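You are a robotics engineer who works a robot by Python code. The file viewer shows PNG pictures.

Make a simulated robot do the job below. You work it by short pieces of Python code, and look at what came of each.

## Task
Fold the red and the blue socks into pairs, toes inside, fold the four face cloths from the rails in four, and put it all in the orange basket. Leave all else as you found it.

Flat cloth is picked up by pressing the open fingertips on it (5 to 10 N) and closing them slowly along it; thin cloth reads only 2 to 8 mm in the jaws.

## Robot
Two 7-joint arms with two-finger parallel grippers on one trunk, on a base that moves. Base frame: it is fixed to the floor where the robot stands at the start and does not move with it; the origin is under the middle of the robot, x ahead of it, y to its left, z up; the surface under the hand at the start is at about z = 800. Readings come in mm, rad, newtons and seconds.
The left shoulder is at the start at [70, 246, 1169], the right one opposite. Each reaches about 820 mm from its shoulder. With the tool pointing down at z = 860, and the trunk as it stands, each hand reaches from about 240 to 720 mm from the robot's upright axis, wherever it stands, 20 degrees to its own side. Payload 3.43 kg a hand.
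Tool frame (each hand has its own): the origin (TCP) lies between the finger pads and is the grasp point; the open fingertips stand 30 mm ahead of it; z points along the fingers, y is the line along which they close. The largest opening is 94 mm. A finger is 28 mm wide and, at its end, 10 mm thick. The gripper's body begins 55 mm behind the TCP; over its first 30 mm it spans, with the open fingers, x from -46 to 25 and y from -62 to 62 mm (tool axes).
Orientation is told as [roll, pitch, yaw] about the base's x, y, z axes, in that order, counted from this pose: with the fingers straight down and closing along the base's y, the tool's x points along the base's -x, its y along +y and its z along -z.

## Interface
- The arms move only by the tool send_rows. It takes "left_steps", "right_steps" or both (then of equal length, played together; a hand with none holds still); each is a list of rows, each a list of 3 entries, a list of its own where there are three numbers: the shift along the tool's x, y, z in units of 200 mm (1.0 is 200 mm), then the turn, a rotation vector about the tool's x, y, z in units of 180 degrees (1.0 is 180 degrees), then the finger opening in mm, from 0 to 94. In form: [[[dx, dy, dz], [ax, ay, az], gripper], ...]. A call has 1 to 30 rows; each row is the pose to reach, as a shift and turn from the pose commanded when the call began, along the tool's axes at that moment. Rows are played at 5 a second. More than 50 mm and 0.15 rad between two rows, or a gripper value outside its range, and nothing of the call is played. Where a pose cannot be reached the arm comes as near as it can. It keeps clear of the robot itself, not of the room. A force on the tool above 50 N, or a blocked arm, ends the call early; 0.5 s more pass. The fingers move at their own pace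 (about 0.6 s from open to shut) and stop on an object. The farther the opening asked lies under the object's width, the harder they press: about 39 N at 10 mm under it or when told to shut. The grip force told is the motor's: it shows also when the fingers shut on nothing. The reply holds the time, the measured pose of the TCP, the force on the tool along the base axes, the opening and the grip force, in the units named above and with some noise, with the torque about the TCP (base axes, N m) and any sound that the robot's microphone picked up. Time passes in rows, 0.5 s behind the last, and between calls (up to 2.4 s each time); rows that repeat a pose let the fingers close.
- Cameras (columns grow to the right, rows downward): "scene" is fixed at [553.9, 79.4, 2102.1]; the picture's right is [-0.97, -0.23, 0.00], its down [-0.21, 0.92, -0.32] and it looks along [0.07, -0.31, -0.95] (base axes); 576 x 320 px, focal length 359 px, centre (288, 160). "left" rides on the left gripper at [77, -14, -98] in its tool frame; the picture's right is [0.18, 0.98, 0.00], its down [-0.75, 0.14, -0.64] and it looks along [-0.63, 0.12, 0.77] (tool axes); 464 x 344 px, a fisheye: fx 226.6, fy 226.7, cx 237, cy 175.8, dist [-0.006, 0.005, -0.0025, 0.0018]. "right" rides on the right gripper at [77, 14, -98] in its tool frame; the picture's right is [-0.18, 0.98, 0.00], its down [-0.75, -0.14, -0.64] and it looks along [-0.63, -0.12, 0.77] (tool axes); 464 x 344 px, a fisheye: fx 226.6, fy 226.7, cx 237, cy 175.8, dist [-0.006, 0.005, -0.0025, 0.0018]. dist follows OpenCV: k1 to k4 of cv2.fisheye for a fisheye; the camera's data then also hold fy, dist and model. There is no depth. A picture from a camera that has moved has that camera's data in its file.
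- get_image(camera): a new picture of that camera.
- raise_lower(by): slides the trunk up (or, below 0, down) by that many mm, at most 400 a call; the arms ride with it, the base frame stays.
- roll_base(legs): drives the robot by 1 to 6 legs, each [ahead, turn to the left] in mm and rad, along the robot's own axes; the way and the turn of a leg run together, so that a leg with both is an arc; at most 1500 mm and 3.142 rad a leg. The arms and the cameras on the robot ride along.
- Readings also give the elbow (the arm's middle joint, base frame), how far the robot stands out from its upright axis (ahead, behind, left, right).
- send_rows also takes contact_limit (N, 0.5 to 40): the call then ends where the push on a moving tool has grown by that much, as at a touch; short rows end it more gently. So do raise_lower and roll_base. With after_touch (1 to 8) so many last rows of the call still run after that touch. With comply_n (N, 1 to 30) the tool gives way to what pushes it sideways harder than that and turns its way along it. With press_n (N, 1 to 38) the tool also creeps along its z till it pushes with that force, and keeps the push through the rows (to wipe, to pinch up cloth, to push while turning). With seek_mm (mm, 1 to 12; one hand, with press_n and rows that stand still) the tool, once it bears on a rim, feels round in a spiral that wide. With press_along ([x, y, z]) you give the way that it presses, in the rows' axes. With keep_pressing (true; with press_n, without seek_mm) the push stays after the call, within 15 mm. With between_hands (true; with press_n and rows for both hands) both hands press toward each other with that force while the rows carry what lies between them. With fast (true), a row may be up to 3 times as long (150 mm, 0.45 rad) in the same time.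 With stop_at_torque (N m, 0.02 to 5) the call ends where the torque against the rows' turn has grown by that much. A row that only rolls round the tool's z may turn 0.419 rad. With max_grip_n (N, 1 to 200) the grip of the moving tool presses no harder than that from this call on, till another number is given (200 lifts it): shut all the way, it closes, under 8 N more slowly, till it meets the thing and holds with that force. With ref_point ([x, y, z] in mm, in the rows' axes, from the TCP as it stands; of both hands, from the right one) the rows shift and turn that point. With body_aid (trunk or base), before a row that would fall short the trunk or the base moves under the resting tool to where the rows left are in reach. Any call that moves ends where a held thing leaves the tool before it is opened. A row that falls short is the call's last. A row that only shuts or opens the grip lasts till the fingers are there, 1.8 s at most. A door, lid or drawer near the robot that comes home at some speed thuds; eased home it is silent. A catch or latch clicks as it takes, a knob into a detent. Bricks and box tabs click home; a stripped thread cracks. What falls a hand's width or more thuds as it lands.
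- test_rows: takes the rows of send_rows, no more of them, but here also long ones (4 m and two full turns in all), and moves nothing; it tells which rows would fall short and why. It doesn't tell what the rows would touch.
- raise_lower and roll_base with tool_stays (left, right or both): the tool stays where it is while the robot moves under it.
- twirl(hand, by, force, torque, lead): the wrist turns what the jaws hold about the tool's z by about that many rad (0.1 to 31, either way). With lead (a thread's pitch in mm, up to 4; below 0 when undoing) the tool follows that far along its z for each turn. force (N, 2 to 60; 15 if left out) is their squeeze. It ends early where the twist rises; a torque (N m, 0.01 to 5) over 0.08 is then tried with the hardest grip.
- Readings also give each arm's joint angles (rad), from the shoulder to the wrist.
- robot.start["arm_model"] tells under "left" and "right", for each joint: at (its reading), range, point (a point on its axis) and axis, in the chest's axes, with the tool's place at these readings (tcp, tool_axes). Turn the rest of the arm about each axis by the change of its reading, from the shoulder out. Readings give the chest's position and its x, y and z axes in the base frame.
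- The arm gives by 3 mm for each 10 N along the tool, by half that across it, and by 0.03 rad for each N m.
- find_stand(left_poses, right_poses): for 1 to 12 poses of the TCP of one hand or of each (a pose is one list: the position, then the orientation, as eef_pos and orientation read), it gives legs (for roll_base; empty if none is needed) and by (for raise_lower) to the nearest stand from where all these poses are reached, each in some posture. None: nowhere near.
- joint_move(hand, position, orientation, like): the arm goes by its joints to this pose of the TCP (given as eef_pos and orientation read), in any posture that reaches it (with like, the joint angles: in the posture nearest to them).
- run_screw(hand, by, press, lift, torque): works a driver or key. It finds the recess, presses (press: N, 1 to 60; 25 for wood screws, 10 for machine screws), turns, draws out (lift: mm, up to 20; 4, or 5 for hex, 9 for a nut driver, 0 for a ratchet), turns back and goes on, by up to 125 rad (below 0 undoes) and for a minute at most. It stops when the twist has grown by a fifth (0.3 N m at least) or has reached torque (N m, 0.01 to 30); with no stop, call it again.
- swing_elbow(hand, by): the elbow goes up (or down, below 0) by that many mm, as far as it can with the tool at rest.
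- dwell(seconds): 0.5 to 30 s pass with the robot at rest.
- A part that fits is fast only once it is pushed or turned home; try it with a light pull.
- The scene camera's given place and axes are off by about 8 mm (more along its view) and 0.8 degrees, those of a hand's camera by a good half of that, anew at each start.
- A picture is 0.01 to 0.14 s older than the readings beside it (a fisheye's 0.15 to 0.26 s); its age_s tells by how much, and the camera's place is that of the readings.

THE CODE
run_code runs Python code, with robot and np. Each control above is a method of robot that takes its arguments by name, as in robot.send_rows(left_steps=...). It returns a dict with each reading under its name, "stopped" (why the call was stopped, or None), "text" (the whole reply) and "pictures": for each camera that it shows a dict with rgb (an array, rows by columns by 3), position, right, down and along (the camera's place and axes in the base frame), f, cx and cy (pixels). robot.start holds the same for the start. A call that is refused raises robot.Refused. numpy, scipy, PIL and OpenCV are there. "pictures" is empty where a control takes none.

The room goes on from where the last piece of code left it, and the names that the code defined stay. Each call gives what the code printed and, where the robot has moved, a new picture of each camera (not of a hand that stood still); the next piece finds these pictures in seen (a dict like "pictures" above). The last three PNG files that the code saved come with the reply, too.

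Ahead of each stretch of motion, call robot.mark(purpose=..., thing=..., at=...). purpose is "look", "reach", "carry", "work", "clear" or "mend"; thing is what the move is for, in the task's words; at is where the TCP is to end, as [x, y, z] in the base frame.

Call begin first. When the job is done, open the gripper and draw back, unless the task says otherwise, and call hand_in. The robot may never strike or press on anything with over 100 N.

Request:
begin()

```text
The code runs in /workdir/runs/start0.
time: 0.0
left_eef_pos: [420.7, 52.6, 1407.1]
left_orientation: [-0.002, 0.0, 0.0]
left_contact_force: [0.0, 0.0, 0.0]
left_wrist_torque: [0.0, 0.0, 0.0]
left_finger_gap: 93.9
left_grasp_force: 0.1
left_joint angles: [2.803, 0.019, 0.824, 0.916, 0.81, -2.634, 1.766]
left_elbow: [185.0, 230.0, 1435.0]
right_eef_pos: [406.1, -424.1, 1434.3]
right_orientation: [0.0, -0.004, -0.002]
right_contact_force: [0.0, 0.0, 0.0]
right_wrist_torque: [0.0, 0.0, 0.0]
right_finger_gap: 93.9
right_grasp_force: 0.1
right_joint angles: [2.897, 0.054, -0.606, 0.852, 1.983, 2.831, 1.325]
right_elbow: [163.0, -279.0, 1442.0]
trunk travel left (down, up): [-749.0, 91.0]
robot x, y, heading: [1.2, -0.3, -0.001]
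stands out: [470.0, 270.0, 310.0, 490.0]
chest position: [0.1, -0.1, 1168.6]
chest axes: [[1.0, 0.0, -0.0001], [0.0, 1.0, 0.0001], [0.0001, -0.0001, 1.0]]
at 0 s; pictures: scene, right, left
```

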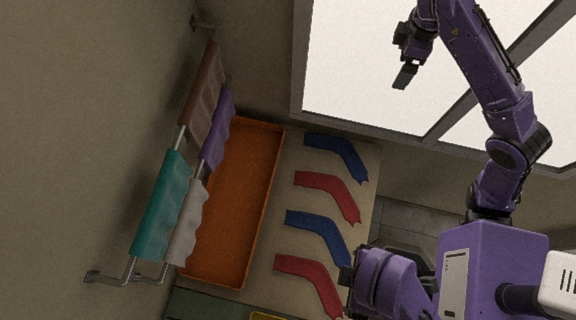

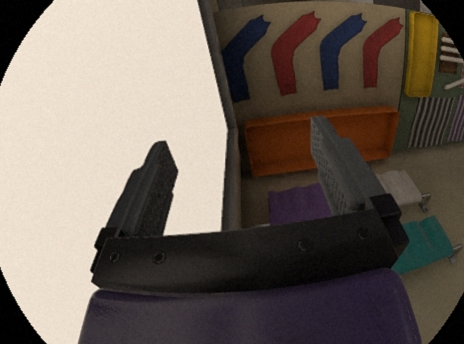

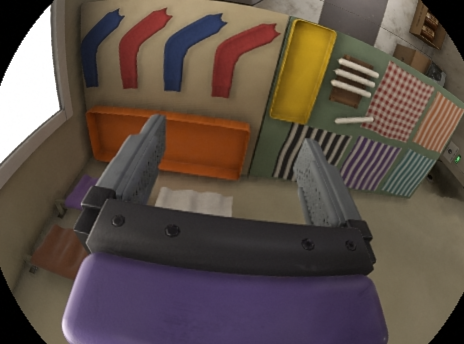

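```python
import numpy as np, cv2
from PIL import Image
S=robot.start
print(S.keys())
for k,v in S['pictures'].items():
    print(k,{a:b for a,b in v.items() if a!='rgb'})
    im=Image.fromarray(v['rgb']); im=im.resize((im.width*3,im.height*3),Image.BICUBIC)
    a=np.array(im).astype(float)/255
    Image.fromarray((255*a**0.7).astype(np.uint8)).save(f'{k}.png')
print(S['arm_model'])
```

```text
dict_keys(['stopped', 'text', 'time', 'left_eef_pos', 'left_orientation', 'left_contact_force', 'left_wrist_torque', 'left_finger_gap', 'left_grasp_force', 'left_joint angles', 'left_elbow', 'right_eef_pos', 'right_orientation', 'right_contact_force', 'right_wrist_torque', 'right_finger_gap', 'right_grasp_force', 'right_joint angles', 'right_elbow', 'trunk travel left (down, up)', 'robot x, y, heading', 'stands out', 'chest position', 'chest axes', 'pictures', 'arm_model'])
scene {'position': array([ 553.9,   79.4, 2102.1]), 'right': array([-0.9741, -0.2263,  0.    ]), 'down': array([-0.2147,  0.924 , -0.3164]), 'along': array([ 0.0716, -0.3082, -0.9486]), 'f': 359.4, 'cx': 288.0, 'cy': 160.0, 'age_s': 0.102}
right {'position': array([ 328.9, -409.3, 1531.7]), 'right': array([ 1.857e-01,  9.826e-01, -8.000e-04]), 'down': array([ 0.7524, -0.1417,  0.6434]), 'along': array([ 0.6321, -0.12  , -0.7656]), 'f': 226.6, 'cx': 237.0, 'cy': 175.8, 'fy': 226.7, 'dist': array([-0.006 ,  0.005 , -0.0025,  0.0018]), 'model': 'fisheye', 'age_s': 0.171}
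left {'position': array([ 344.5,   38.1, 1504.7]), 'right': array([-0.1841,  0.9829, -0.0016]), 'down': array([0.7547, 0.1424, 0.6403]), 'along': array([ 0.6297,  0.1167, -0.768 ]), 'f': 226.6, 'cx': 237.0, 'cy': 175.8, 'fy': 226.7, 'dist': array([-0.006 ,  0.005 , -0.0025,  0.0018]), 'model': 'fisheye', 'age_s': 0.203}
{'left': {'at': [2.80282, 0.01885, 0.82327, 0.9156, 0.80966, -2.6337, 1.7661], 'range': [[-1.15192, 2.96706], [-0.40143, 2.56563], [-2.56563, 2.56563], [0.03491, 2.51327], [-2.86234, 2.86234], [-2.86234, 2.86234], [-3.00197, 3.00197]], 'point': [[69.9, 177.2, 0.1], [69.9, 246.4, 0.0], [98.7, 248.1, 82.0], [185.2, 230.2, 266.8], [257.8, 182.9, 336.2], [420.3, 53.3, 428.6], [420.3, 53.2, 373.6]], 'axis': [[0.0, -1.0, 0.0001], [-0.9432, 0.0, 0.3323], [-0.3322, -0.019, -0.943], [0.6874, 0.6797, -0.2559], [-0.7145, 0.5698, -0.4059], [-0.8496, 0.1686, 0.4998], [-0.0001, 0.0015, 1.0]], 'slides': [False, False, False, False, False, False, False], 'tcp': [420.4, 53.0, 238.6], 'tool_axes': [[-1.0, -0.0002, -0.0001], [-0.0002, 1.0, -0.0015], [0.0001, -0.0015, -1.0]]}, 'right': {'at': [2.89725, 0.05445, -0.60545, 0.85137, 1.98252, 2.83092, 1.32523], 'range': [[-1.15192, 2.96706], [-0.40143, 2.56563], [-2.56563, 2.56563], [0.03491, 2.51327], [-2.86234, 2.86234], [-2.86234, 2.86234], [-3.00197, 3.00197]], 'point': [[69.9, -176.9, 0.1], [69.9, -246.1, 0.1], [90.8, -250.9, 84.3], [163.2, -278.7, 273.9], [233.8, -318.4, 349.9], [405.2, -423.7, 455.9], [405.4, -423.8, 400.9]], 'axis': [[0.0, -1.0, 0.0001], [0.9703, 0.0, -0.2417], [0.2414, -0.0543, 0.9689], [0.563, 0.8211, -0.0943], [0.7536, -0.4632, 0.4663], [0.8413, -0.2119, -0.4974], [0.0032, -0.0004, -1.0]], 'slides': [False, False, False, False, False, False, False], 'tcp': [405.8, -423.8, 265.9], 'tool_axes': [[-1.0,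 0.0015, -0.0032], [0.0015, 1.0, -0.0004], [0.0032, -0.0004, -1.0]]}}
at 0 s; pictures: scene.png, right.png, left.png
```

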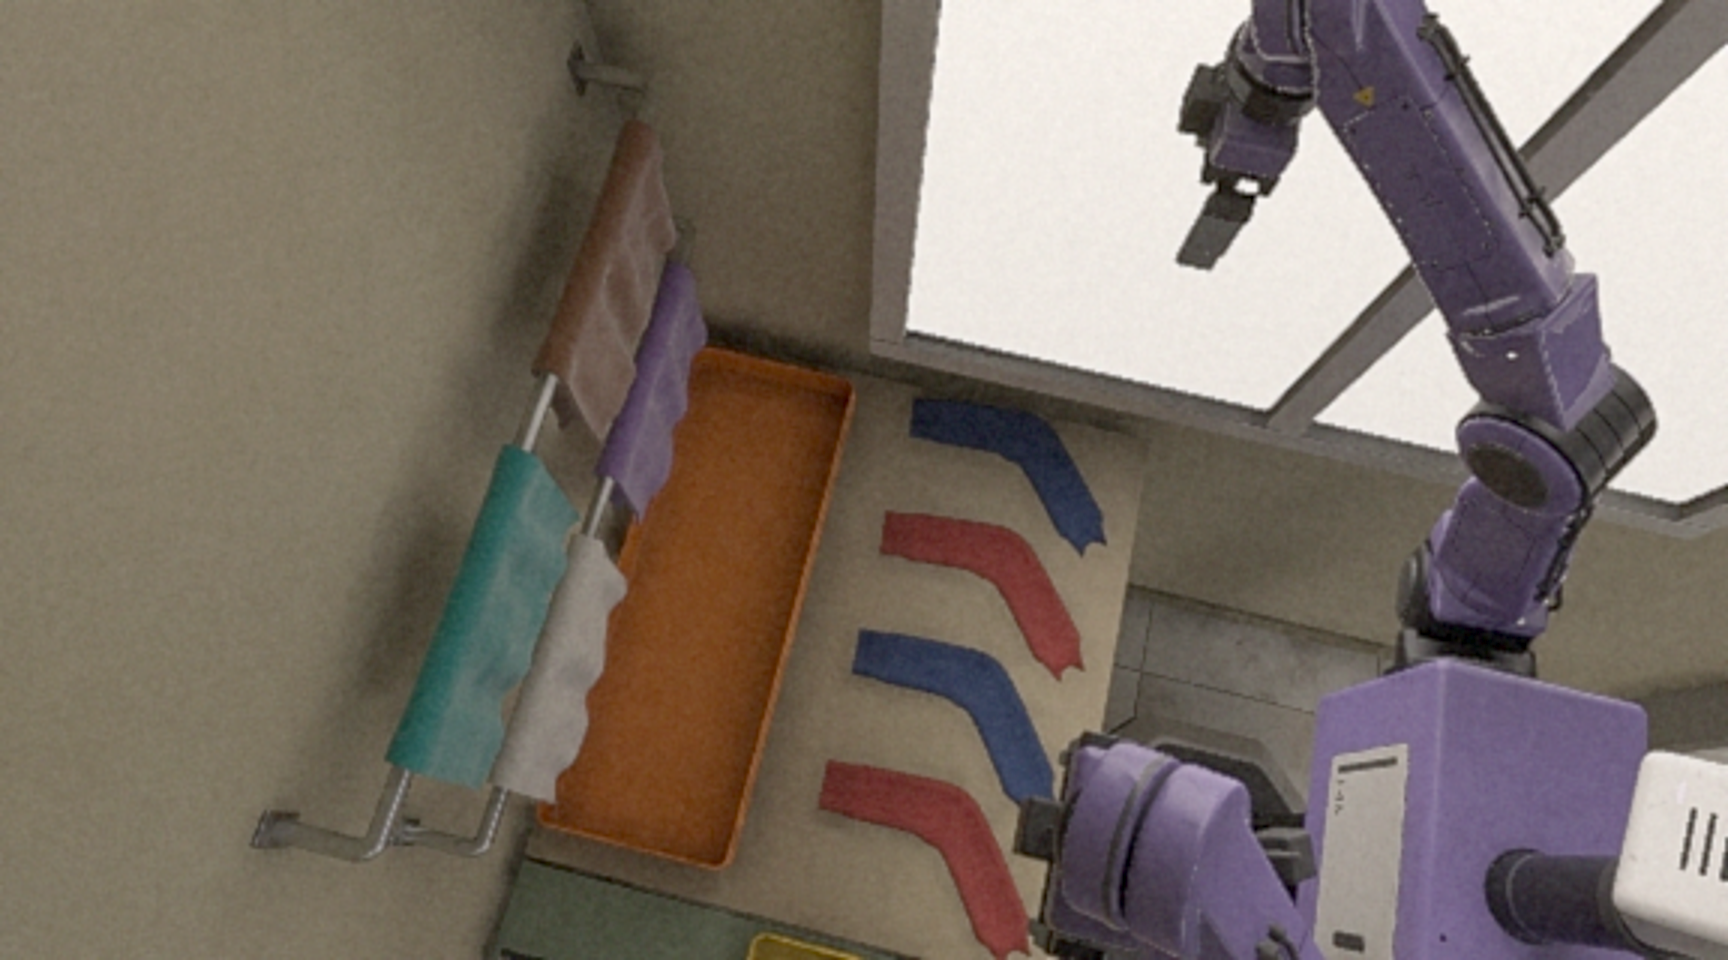

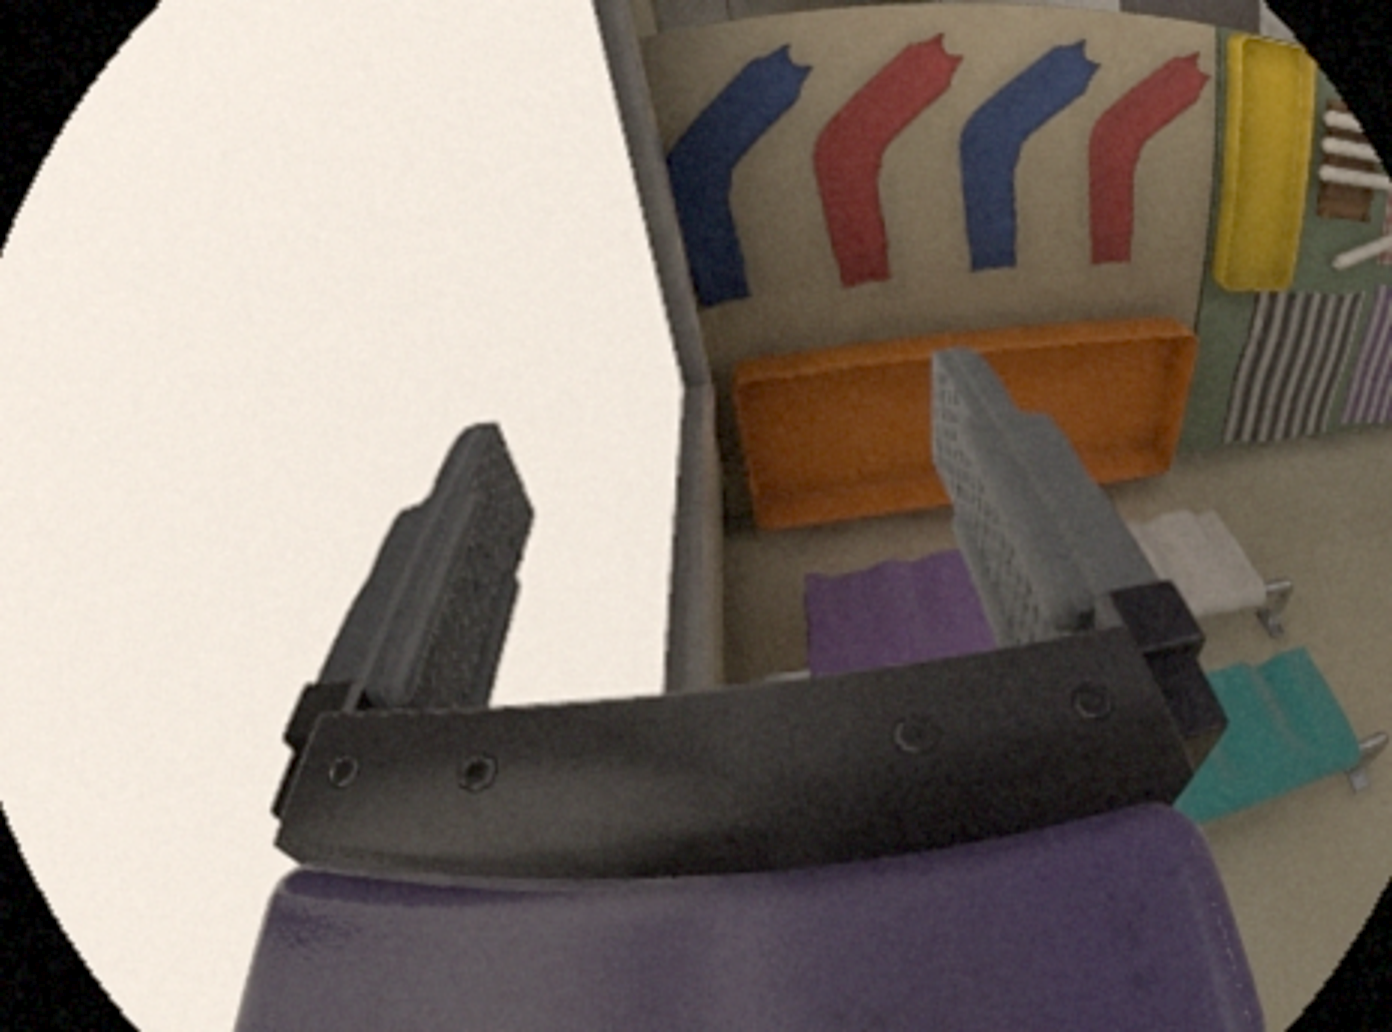

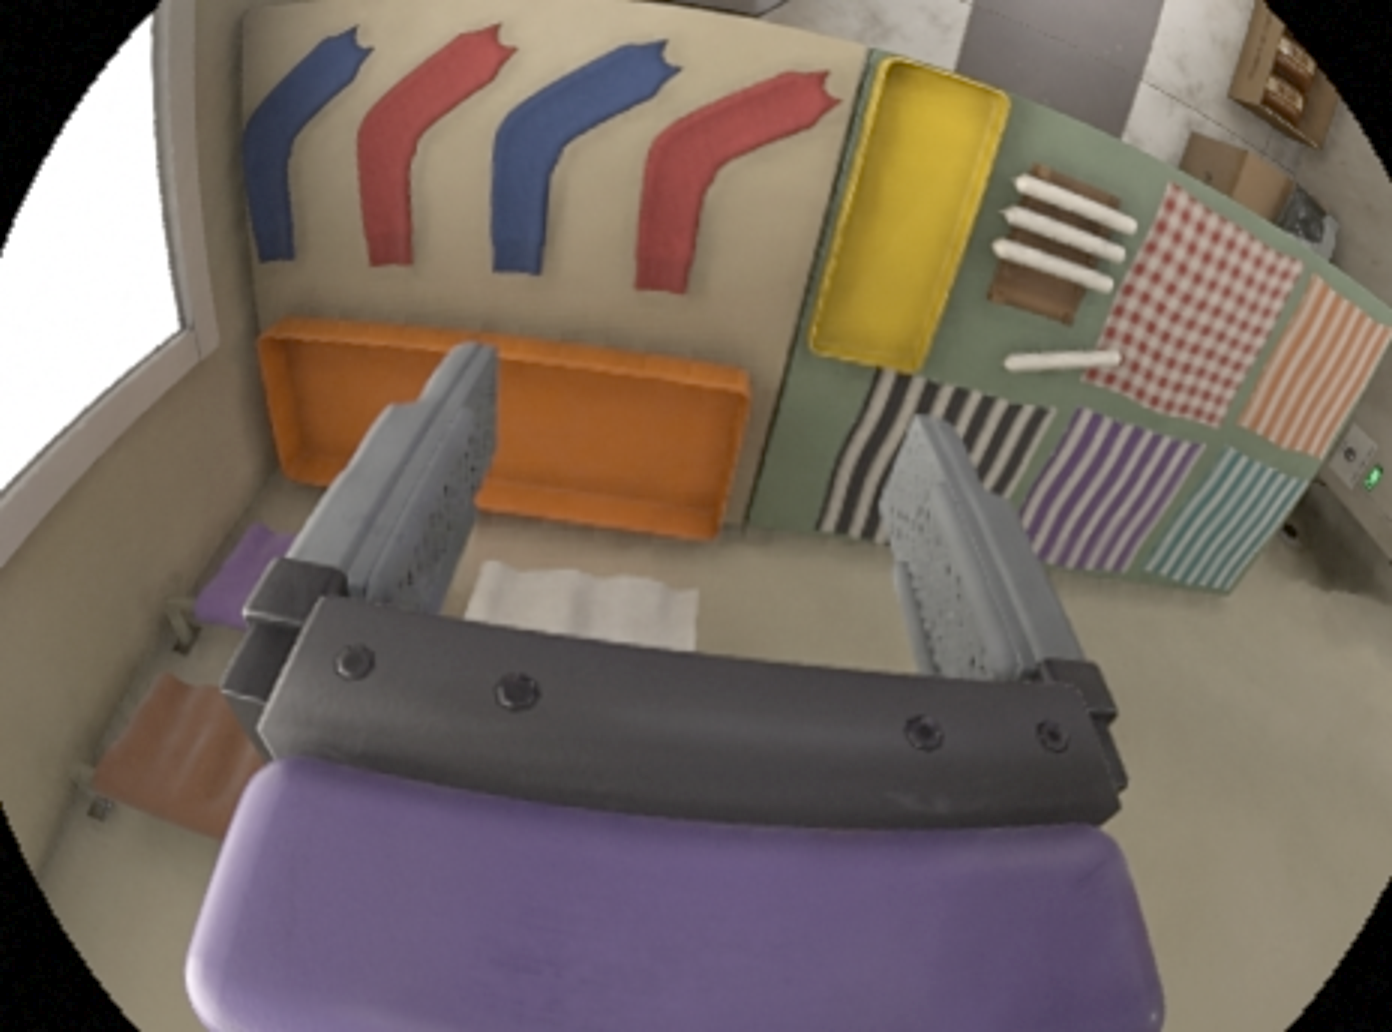

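```python
from scipy.spatial.transform import Rotation as Rot
from PIL import ImageDraw
def proj(c,P):
    P=np.asarray(P,float); d=P-c['position']
    x=d@c['right'];y=d@c['down'];z=d@c['along']
    if c.get('model')=='fisheye':
        r=np.hypot(x,y)+1e-9; th=np.arctan2(r,z);k=c['dist']
        td=th*(1+k[0]*th**2+k[1]*th**4+k[2]*th**6+k[3]*th**8)
        return np.stack([c['cx']+c['f']*td*x/r,c['cy']+c['fy']*td*y/r],-1)
    return np.stack([c['cx']+c['f']*x/z,c['cy']+c['f']*y/z],-1)
def ray(c,u,v):
    x=(u-c['cx'])/c['f'];y=(v-c['cy'])/c.get('fy',c['f'])
    if c.get('model')=='fisheye':
        td=np.hypot(x,y)+1e-12;th=td;k=c['dist']
        for i in range(20): th=td/(1+k[0]*th**2+k[1]*th**4+k[2]*th**6+k[3]*th**8)
        d=np.sin(th)*(x/td*c['right']+y/td*c['down'])+np.cos(th)*c['along']
    else: d=x*c['right']+y*c['down']+c['along']
    return d/np.linalg.norm(d)
def onz(c,u,v,z=800):
    d=ray(c,u,v);return c['position']+d*(z-c['position'][2])/d[2]
def onx(c,u,v,x):
    d=ray(c,u,v);return c['position']+d*(x-c['position'][0])/d[0]
def tri(obs):
    A=np.zeros((3,3));b=np.zeros(3);L=[]
    for c,u,v in obs:
        d=ray(c,u,v);M=np.eye(3)-np.outer(d,d);A+=M;b+=M@c['position'];L.append((M,c['position']))
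    p=np.linalg.solve(A,b);return p.round(1),[round(float(np.linalg.norm(M@(p-o))),1) for M,o in L]
def ortho(c,z=800,xr=(200,850),yr=(-520,320),s=1.5,name=None,grid=50,gam=0.7,marks=()):
    # up = +x, left = +y
    xs=np.arange(xr[1],xr[0],-1/s);ys=np.arange(yr[1],yr[0],-1/s)
    X,Y=np.meshgrid(xs,ys,indexing='ij');P=np.stack([X,Y,np.full_like(X,z)],-1)
    uv=proj(c,P).astype(np.float32)
    im=cv2.remap(c['rgb'],uv[...,0],uv[...,1],cv2.INTER_CUBIC)
    raw=im.copy()
    im=(255*(im/255.)**gam).astype(np.uint8)
    if name:
        I=Image.fromarray(im);D=ImageDraw.Draw(I,'RGBA')
        for x in range(int(np.ceil(xr[0]/grid)*grid),xr[1],grid):
            r=(xr[1]-x)*s;D.line([(0,r),(I.width,r)],fill=(255,255,255,70));D.text((2,r),str(x),fill=(255,255,0,255))
        for y in range(int(np.ceil(yr[0]/grid)*grid),yr[1],grid):
            r=(yr[1]-y)*s;D.line([(r,0),(r,I.height)],fill=(255,255,255,70));D.text((r+2,2),str(y),fill=(255,255,0,255))
        for m in marks:
            a=(yr[1]-m[1])*s;b=(xr[1]-m[0])*s;D.ellipse([a-3,b-3,a+3,b+3],outline=(0,255,0,255))
        I.save(name)
    return raw,X,Y
P0=S['pictures']
for k in P0: ortho(P0[k],name=f'o_{k}.png')
def t3(*a): return tri([(P0[k],(u+.5)/3-.5,(v+.5)/3-.5) for k,u,v in a])
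print('cuff red L corner',t3(('scene',819,807),('right',1130,262),('left',685,293)))
print('cuff red L corner2',t3(('scene',826,760),('right',1092,264),('left',636,290)))
print('cuff blue',t3(('scene',853,672),('right',1016,267),('left',541,274)))
print('cuff red R',t3(('scene',880,553),('right',889,278),('left',412,265)))
print('cuff blue R',t3(('scene',912,436),('right',749,296),('left',293,260)))
print('toe red R',t3(('scene',1060,682),('right',963,57),('left',518,49)))
print('basket near L',t3(('scene',730,866),('right',1196,336),('left',749,392)))
print('basket near R',t3(('scene',855,385),('right',735,380),('left',260,340)))
print('basket far L',t3(('scene',538,822),('right',1170,470),('left',717,538)))
print('teal mount',t3(('scene',270,830),('right',1358,778)))
print('teal bar corner',t3(('scene',372,852),('right',1385,738)))
print('low mount',t3(('scene',405,830),('right',1273,625)))
print('low bar corner',t3(('scene',485,847),('right',1290,585)))
print('white low L',t3(('scene',555,802),('left',698,590)))
print('purple low R',t3(('scene',708,338),('left',255,524),('right',805,574)))
print('brown low R',t3(('scene',676,240),('left',167,675)))
print('brown top R',t3(('scene',640,122),('left',95,775)))
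print('teal top L',t3(('scene',400,765),('right',1360,750)))
print('teal low L',t3(('scene',485,786),('right',1305,650)))
print('window corner',t3(('scene',873,350),('left',218,345)),t3(('scene',907,330),('left',183,328),('right',683,385)))
```

```text
cuff red L corner (array([608.2,  57. , 799. ]), [6.1, 3.4, 5.9])
cuff red L corner2 (array([613.1,   3.6, 794. ]), [6.0, 4.1, 3.9])
cuff blue (array([ 607.3, -103.2,  799.5]), [4.5, 2.5, 3.9])
cuff red R (array([ 610.2, -257.8,  793. ]), [2.7, 2.1, 1.9])
cuff blue R (array([ 607.1, -419.1,  797.3]), [1.0, 1.6, 1.8])
toe red R (array([ 361.3, -151.7,  794.3]), [5.1, 3.1, 3.2])
basket near L (array([688.1, 140.7, 853.3]), [4.1, 2.9, 5.2])
basket near R (array([ 690.5, -450.7,  845. ]), [0.5, 4.5, 4.8])
basket far L (array([906.2, 146.9, 847.3]), [7.1, 4.6, 6.4])
teal mount (array([ 933.3,  162.7, 1359.4]), [2.3, 2.3])
teal bar corner (array([ 866.4,  161.1, 1351.6]), [2.3, 2.3])
low mount (array([ 934.6,  162.3, 1135.4]), [4.1, 4.1])
low bar corner (array([ 865.5,  159.1, 1133. ]), [2.7, 2.7])
white low L (array([862.8, 116.2, 981.2]), [2.5, 2.5])
purple low R (array([ 850.4, -403.9,  998.2]), [2.3, 2.6, 1.7])
brown low R (array([ 846.3, -393.1, 1222.9]), [3.5, 3.5])
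brown top R (array([ 868.5, -433.2, 1338.8]), [2.2, 2.2])
teal top L (array([ 861.9,  107.8, 1356.6]), [7.6, 7.6])
teal low L (array([ 850.6,  107.7, 1229.8]), [1.1, 1.1])
window corner (array([ 674.2, -475.2,  902.9]), [1.8, 1.8]) (array([ 637. , -496.7,  933.9]), [0.9, 2.3, 1.6])
at 0 s; pictures: o_scene.png, o_right.png, o_left.png
```

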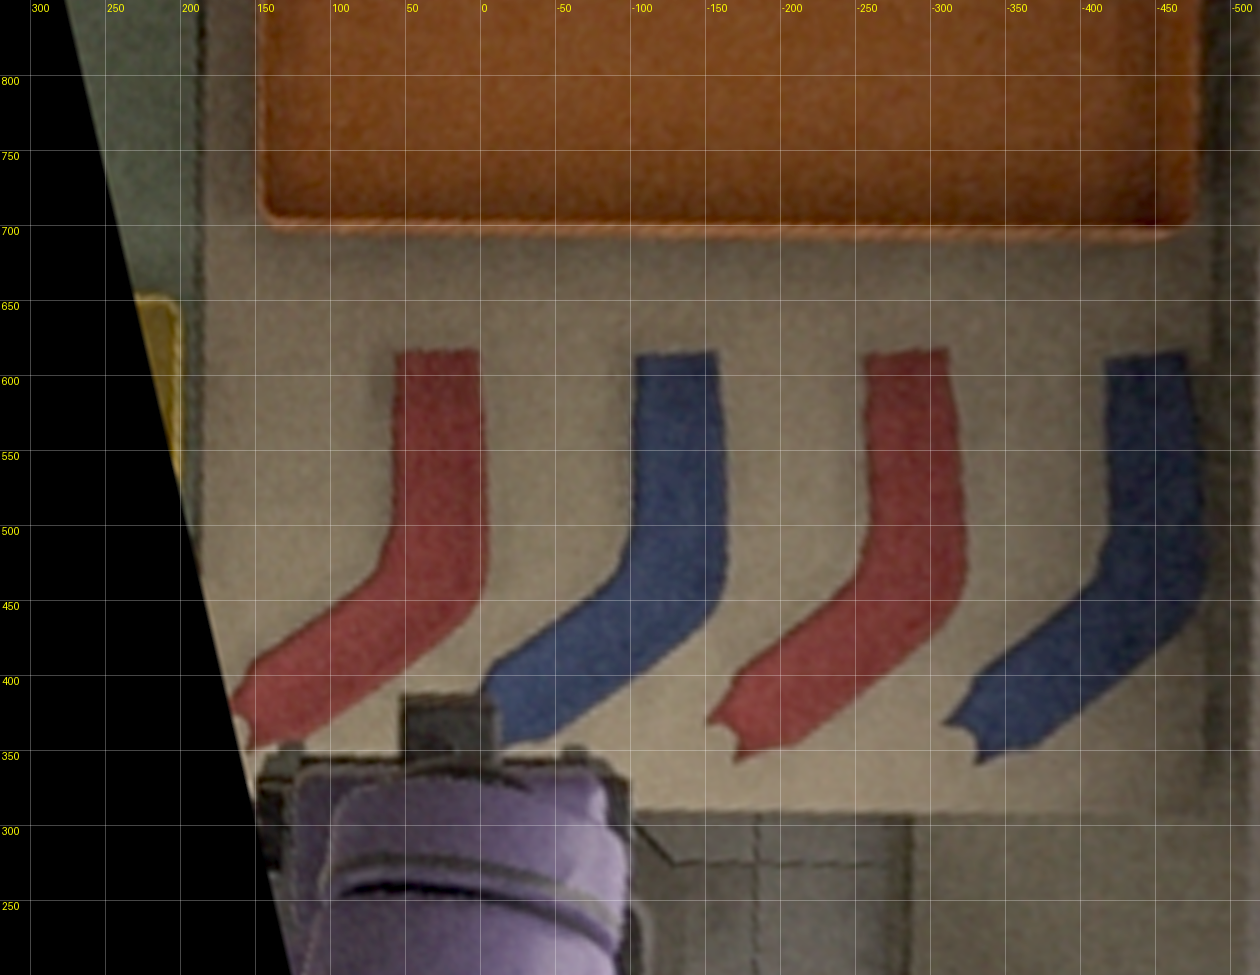

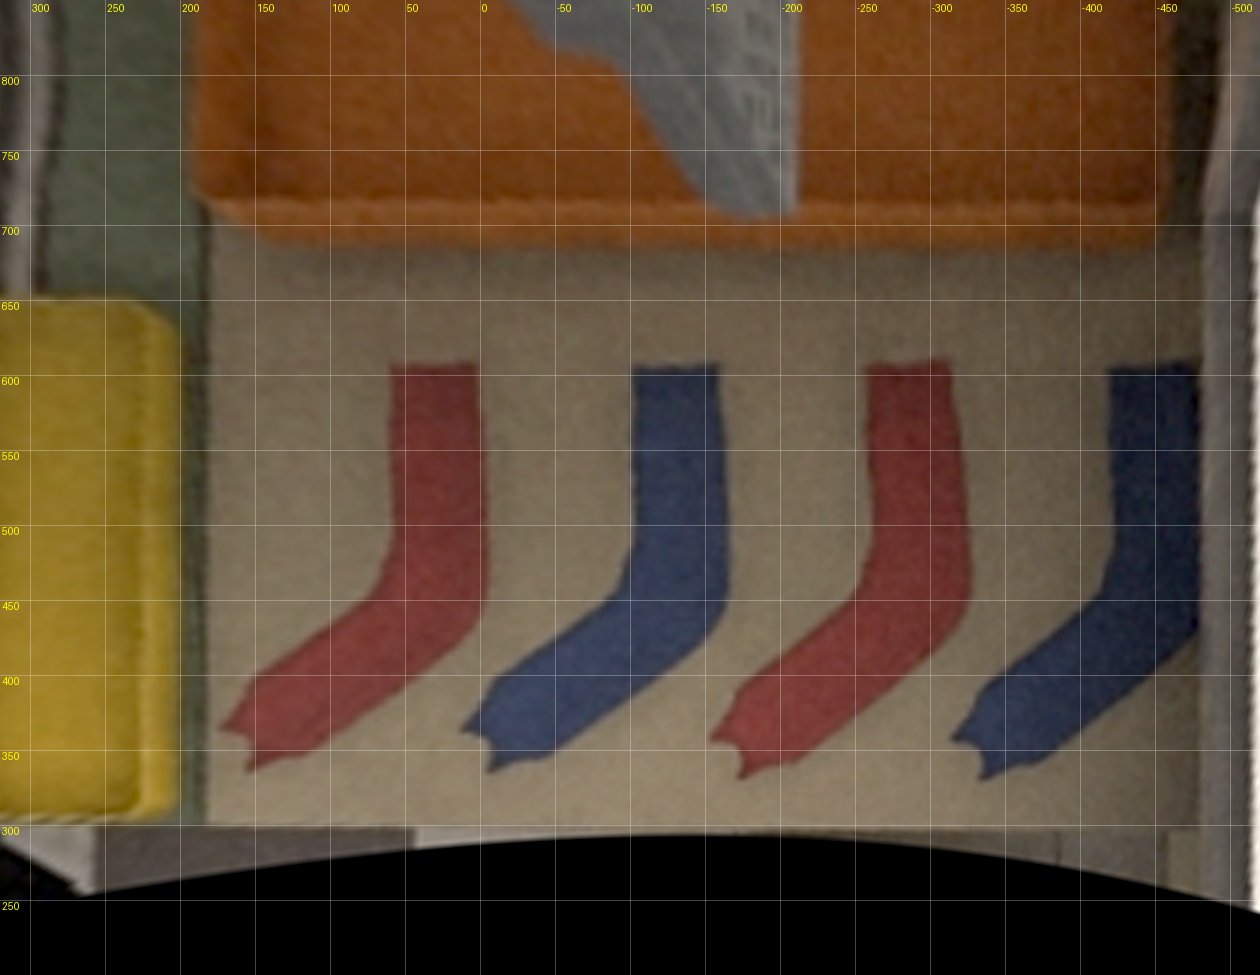

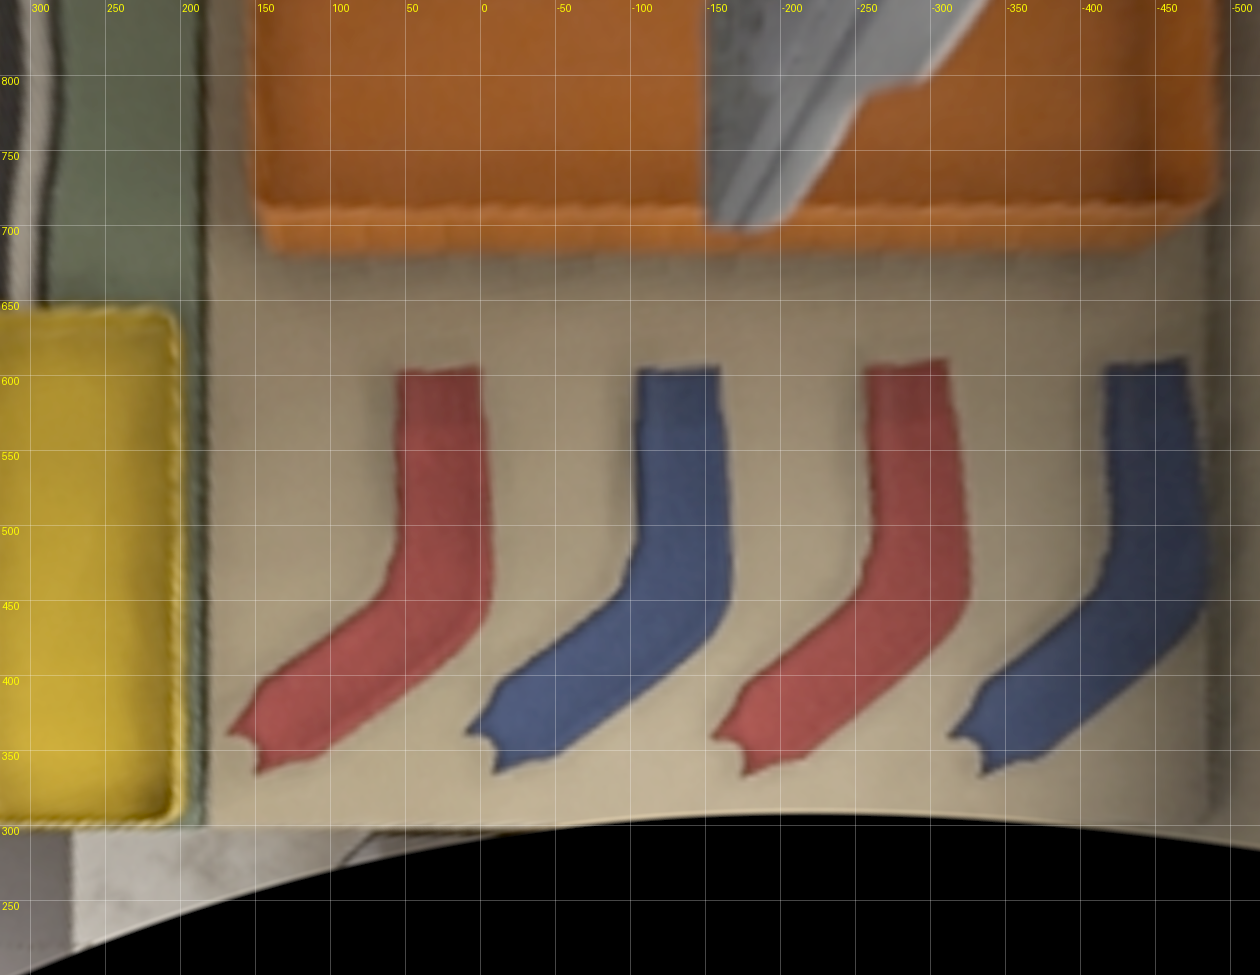

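```python
def avg(cam,n=6):
    ps=[]
    for i in range(n):
        r=robot.get_image(camera=cam); ps.append(r['pictures'][cam])
    c=dict(ps[-1]); c['rgb']=np.mean([p['rgb'].astype(float) for p in ps],0).round().astype(np.uint8)
    for k in ['position','right','down','along']: c[k]=np.mean([p[k] for p in ps],0)
    return c
A0={k:avg(k) for k in ['scene','left','right']}
def orthox(c,x=855,zr=(780,1450),yr=(-520,240),s=1.5,name=None,grid=50,gam=0.6):
    zs=np.arange(zr[1],zr[0],-1/s);ys=np.arange(yr[1],yr[0],-1/s)
    Z,Y=np.meshgrid(zs,ys,indexing='ij');P=np.stack([np.full_like(Z,x),Y,Z],-1)
    uv=proj(c,P).astype(np.float32)
    im=cv2.remap(c['rgb'],uv[...,0],uv[...,1],cv2.INTER_CUBIC)
    im=(255*(im/255.)**gam).astype(np.uint8)
    I=Image.fromarray(im);D=ImageDraw.Draw(I,'RGBA')
    for z in range(int(np.ceil(zr[0]/grid)*grid),zr[1],grid):
        r=(zr[1]-z)*s;D.line([(0,r),(I.width,r)],fill=(255,255,255,70));D.text((2,r),str(z),fill=(255,255,0,255))
    for y in range(int(np.ceil(yr[0]/grid)*grid),yr[1],grid):
        r=(yr[1]-y)*s;D.line([(r,0),(r,I.height)],fill=(255,255,255,70));D.text((r+2,2),str(y),fill=(255,255,0,255))
    I.save(name)
def crop(c,box,s,name,gam=0.6):
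    im=Image.fromarray(c['rgb']).crop(box); im=im.resize((im.width*s,im.height*s),Image.BICUBIC)
    a=np.array(im).astype(float)/255
    Image.fromarray((255*a**gam).astype(np.uint8)).save(name)
orthox(A0['scene'],name='a.png');orthox(A0['right'],name='b.png')
crop(A0['scene'],(70,0,300,300),4,'c.png')
print(robot.get_image(camera='scene')['text'])
```

```text
taken
at 0 s; pictures: a.png, b.png, c.png
```

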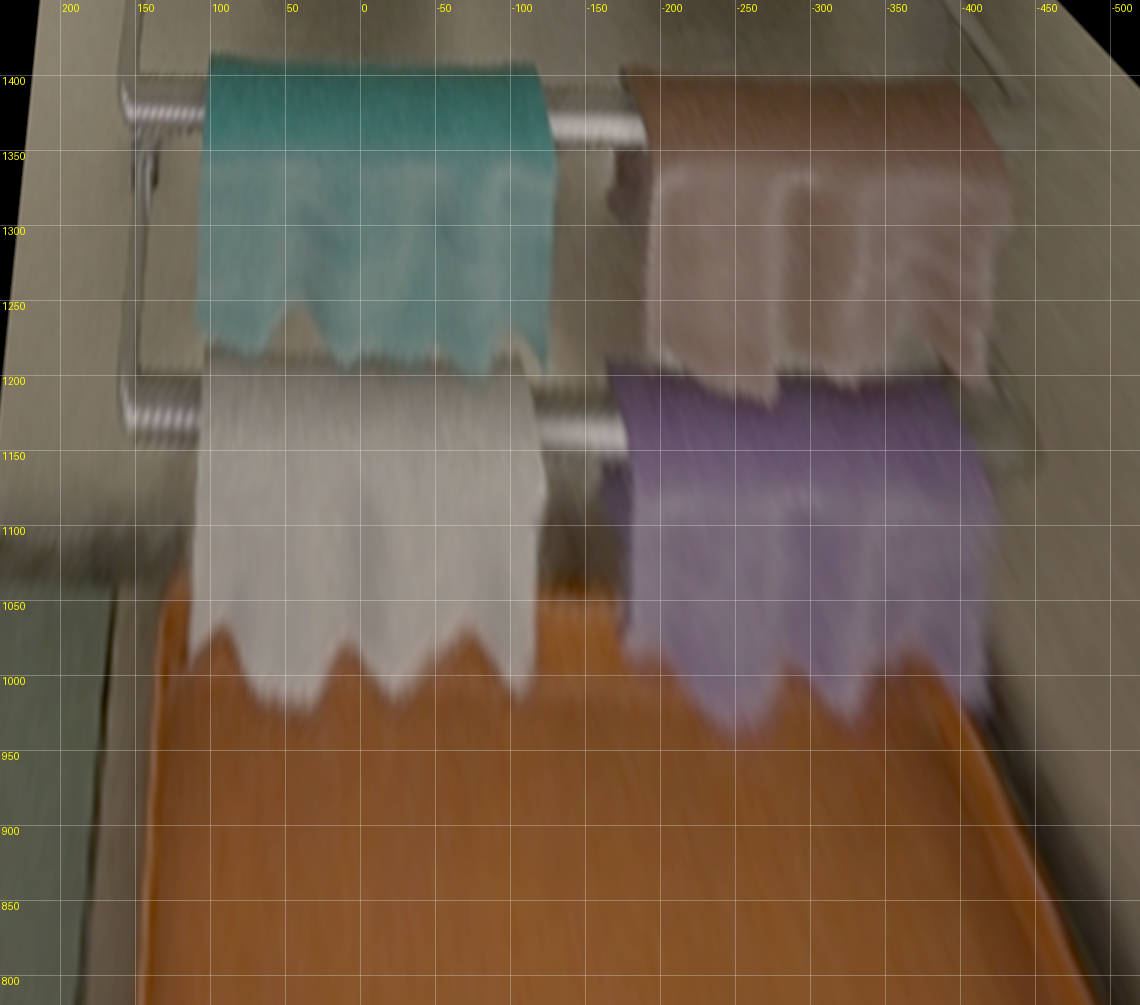

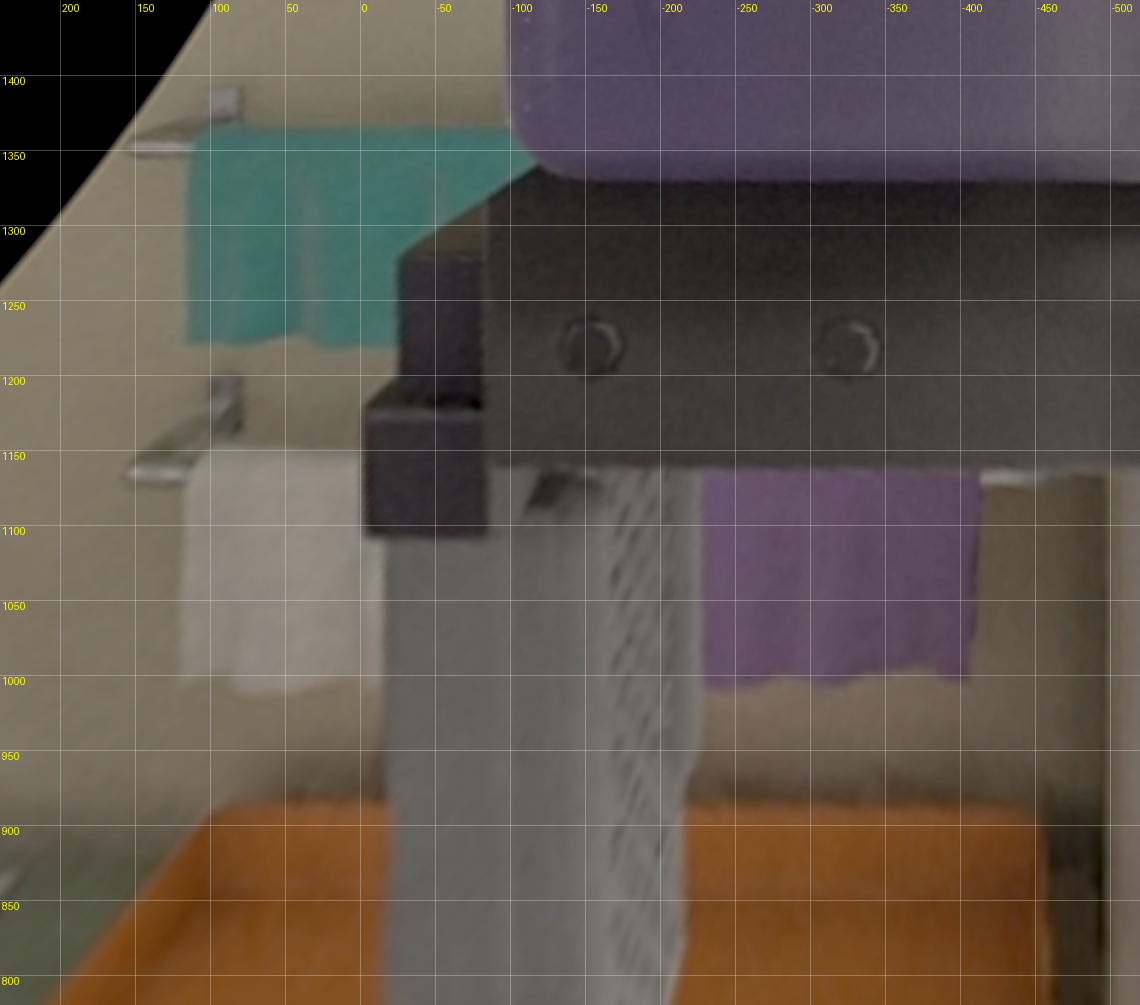

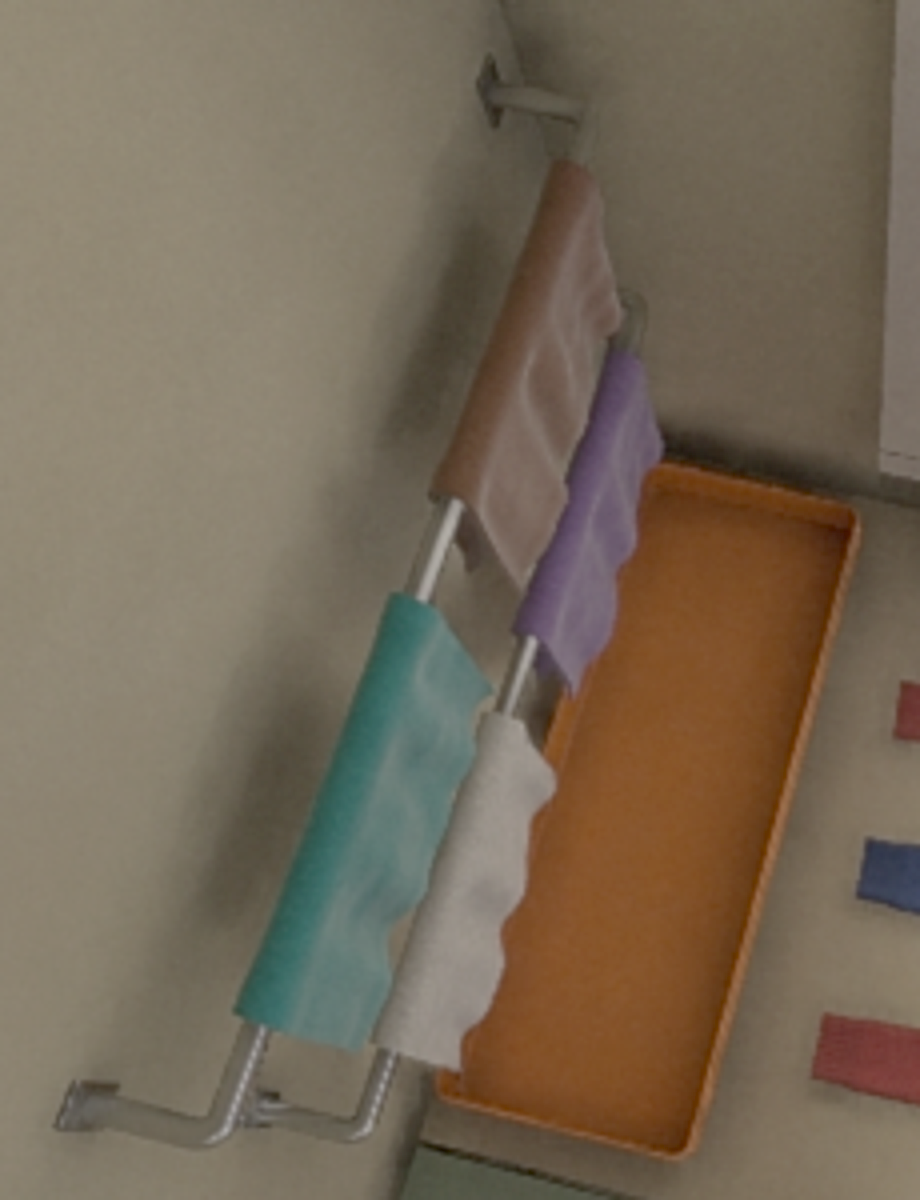

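```python
R0=np.diag([-1.,1,-1])
def ori2R(o): return Rot.from_euler('xyz',o).as_matrix()@R0
def R2ori(R): return Rot.from_matrix(R@R0.T).as_euler('xyz')
def frame(z,y):
    z=np.array(z,float);z/=np.linalg.norm(z);y=np.array(y,float);y-=z*(y@z);y/=np.linalg.norm(y)
    return np.stack([np.cross(y,z),y,z],1)
def pose(p,R): return [float(a) for a in list(p)+list(R2ori(R))]
a=np.radians(30)
zf=[np.cos(a),0,np.sin(a)]
RL=frame(zf,[0,0,-1]);RR=frame(zf,[0,0,1])
print(RL,RR)
for nm,l,r in [('white',(855,100,1005),(855,-100,1005)),('teal',(855,100,1235),(855,-100,1235)),('purple',(855,-195,1005),(855,-395,1005)),('brown',(855,-205,1235),(855,-400,1235))]:
    for sl,Rl in (('a',RL),('b',RR)):
        try:
            x=robot.find_stand(left_poses=[pose(l,Rl)],right_poses=[pose(r,RL)]);print(nm,sl,x['text'])
        except Exception as e: print(nm,e)
for p in [(800,0,840),(850,246,840),(900,246,900),(1000,246,900)]:
    print(p,robot.find_stand(left_poses=[pose(p,R0)])['text'])
print(robot.test_rows(right_steps=[[[-0.9,0.7,3.0],[0,0,0],90]]))
```

```text
[[ 0.         0.5        0.8660254]
 [-1.         0.         0.       ]
 [ 0.        -0.8660254  0.5      ]] [[ 0.        -0.5        0.8660254]
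 [ 1.         0.         0.       ]
 [-0.         0.8660254  0.5      ]]
white a legs: [[0.0, -0.588], [270.4, 0.0], [0.0, 0.85]]
by: -100.0
white b legs: [[0.0, -0.588], [270.4, 0.0], [0.0, 0.85]]
by: -100.0
teal a legs: [[0.0, -0.588], [270.4, 0.0], [0.0, 0.588]]
by: 0.0
teal b legs: [[0.0, -0.588], [270.4, 0.0], [0.0, 0.588]]
by: 0.0
purple a legs: [[0.0, -0.588], [270.4, 0.0], [0.0, 0.326]]
by: -100.0
purple b legs: [[0.0, -0.588], [270.4, 0.0], [0.0, 0.326]]
by: -100.0
brown a legs: [[0.0, -0.588], [270.4, 0.0], [0.0, 0.588]]
by: 0.0
brown b legs: [[0.0, -0.588], [270.4, 0.0], [0.0, 0.588]]
by: 0.0
(800, 0, 840) legs: [[0.0, -0.588], [270.4, 0.0], [0.0, 0.326]]
by: 0.0
(850, 246, 840) legs: [[0.0, -0.588], [270.4, 0.0], [0.0, 0.065]]
by: -100.0
(900, 246, 900) legs: [[0.0, -0.588], [270.4, 0.0], [0.0, 0.065]]
by: -100.0
(1000, 246, 900) legs: None
by: None
{'stopped': None, 'text': 'every row is in reach', 'every row is in reach': '', 'pictures': {}}
at 0 s; pictures: scene
```

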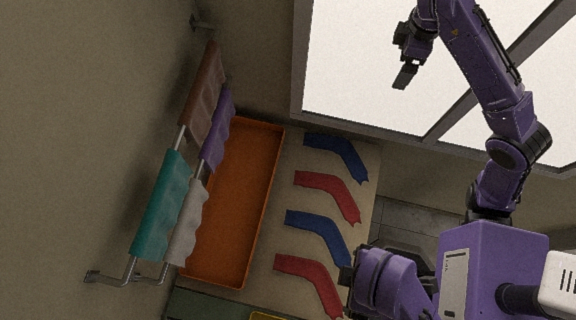

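```python
crop(A0['scene'],(340,150,576,320),6,'a.png');crop(A0['left'],(180,0,464,200),5,'b.png');crop(A0['right'],(180,0,464,160),5,'c.png')
```

```text
at 0 s; pictures: a.png, b.png, c.png
```

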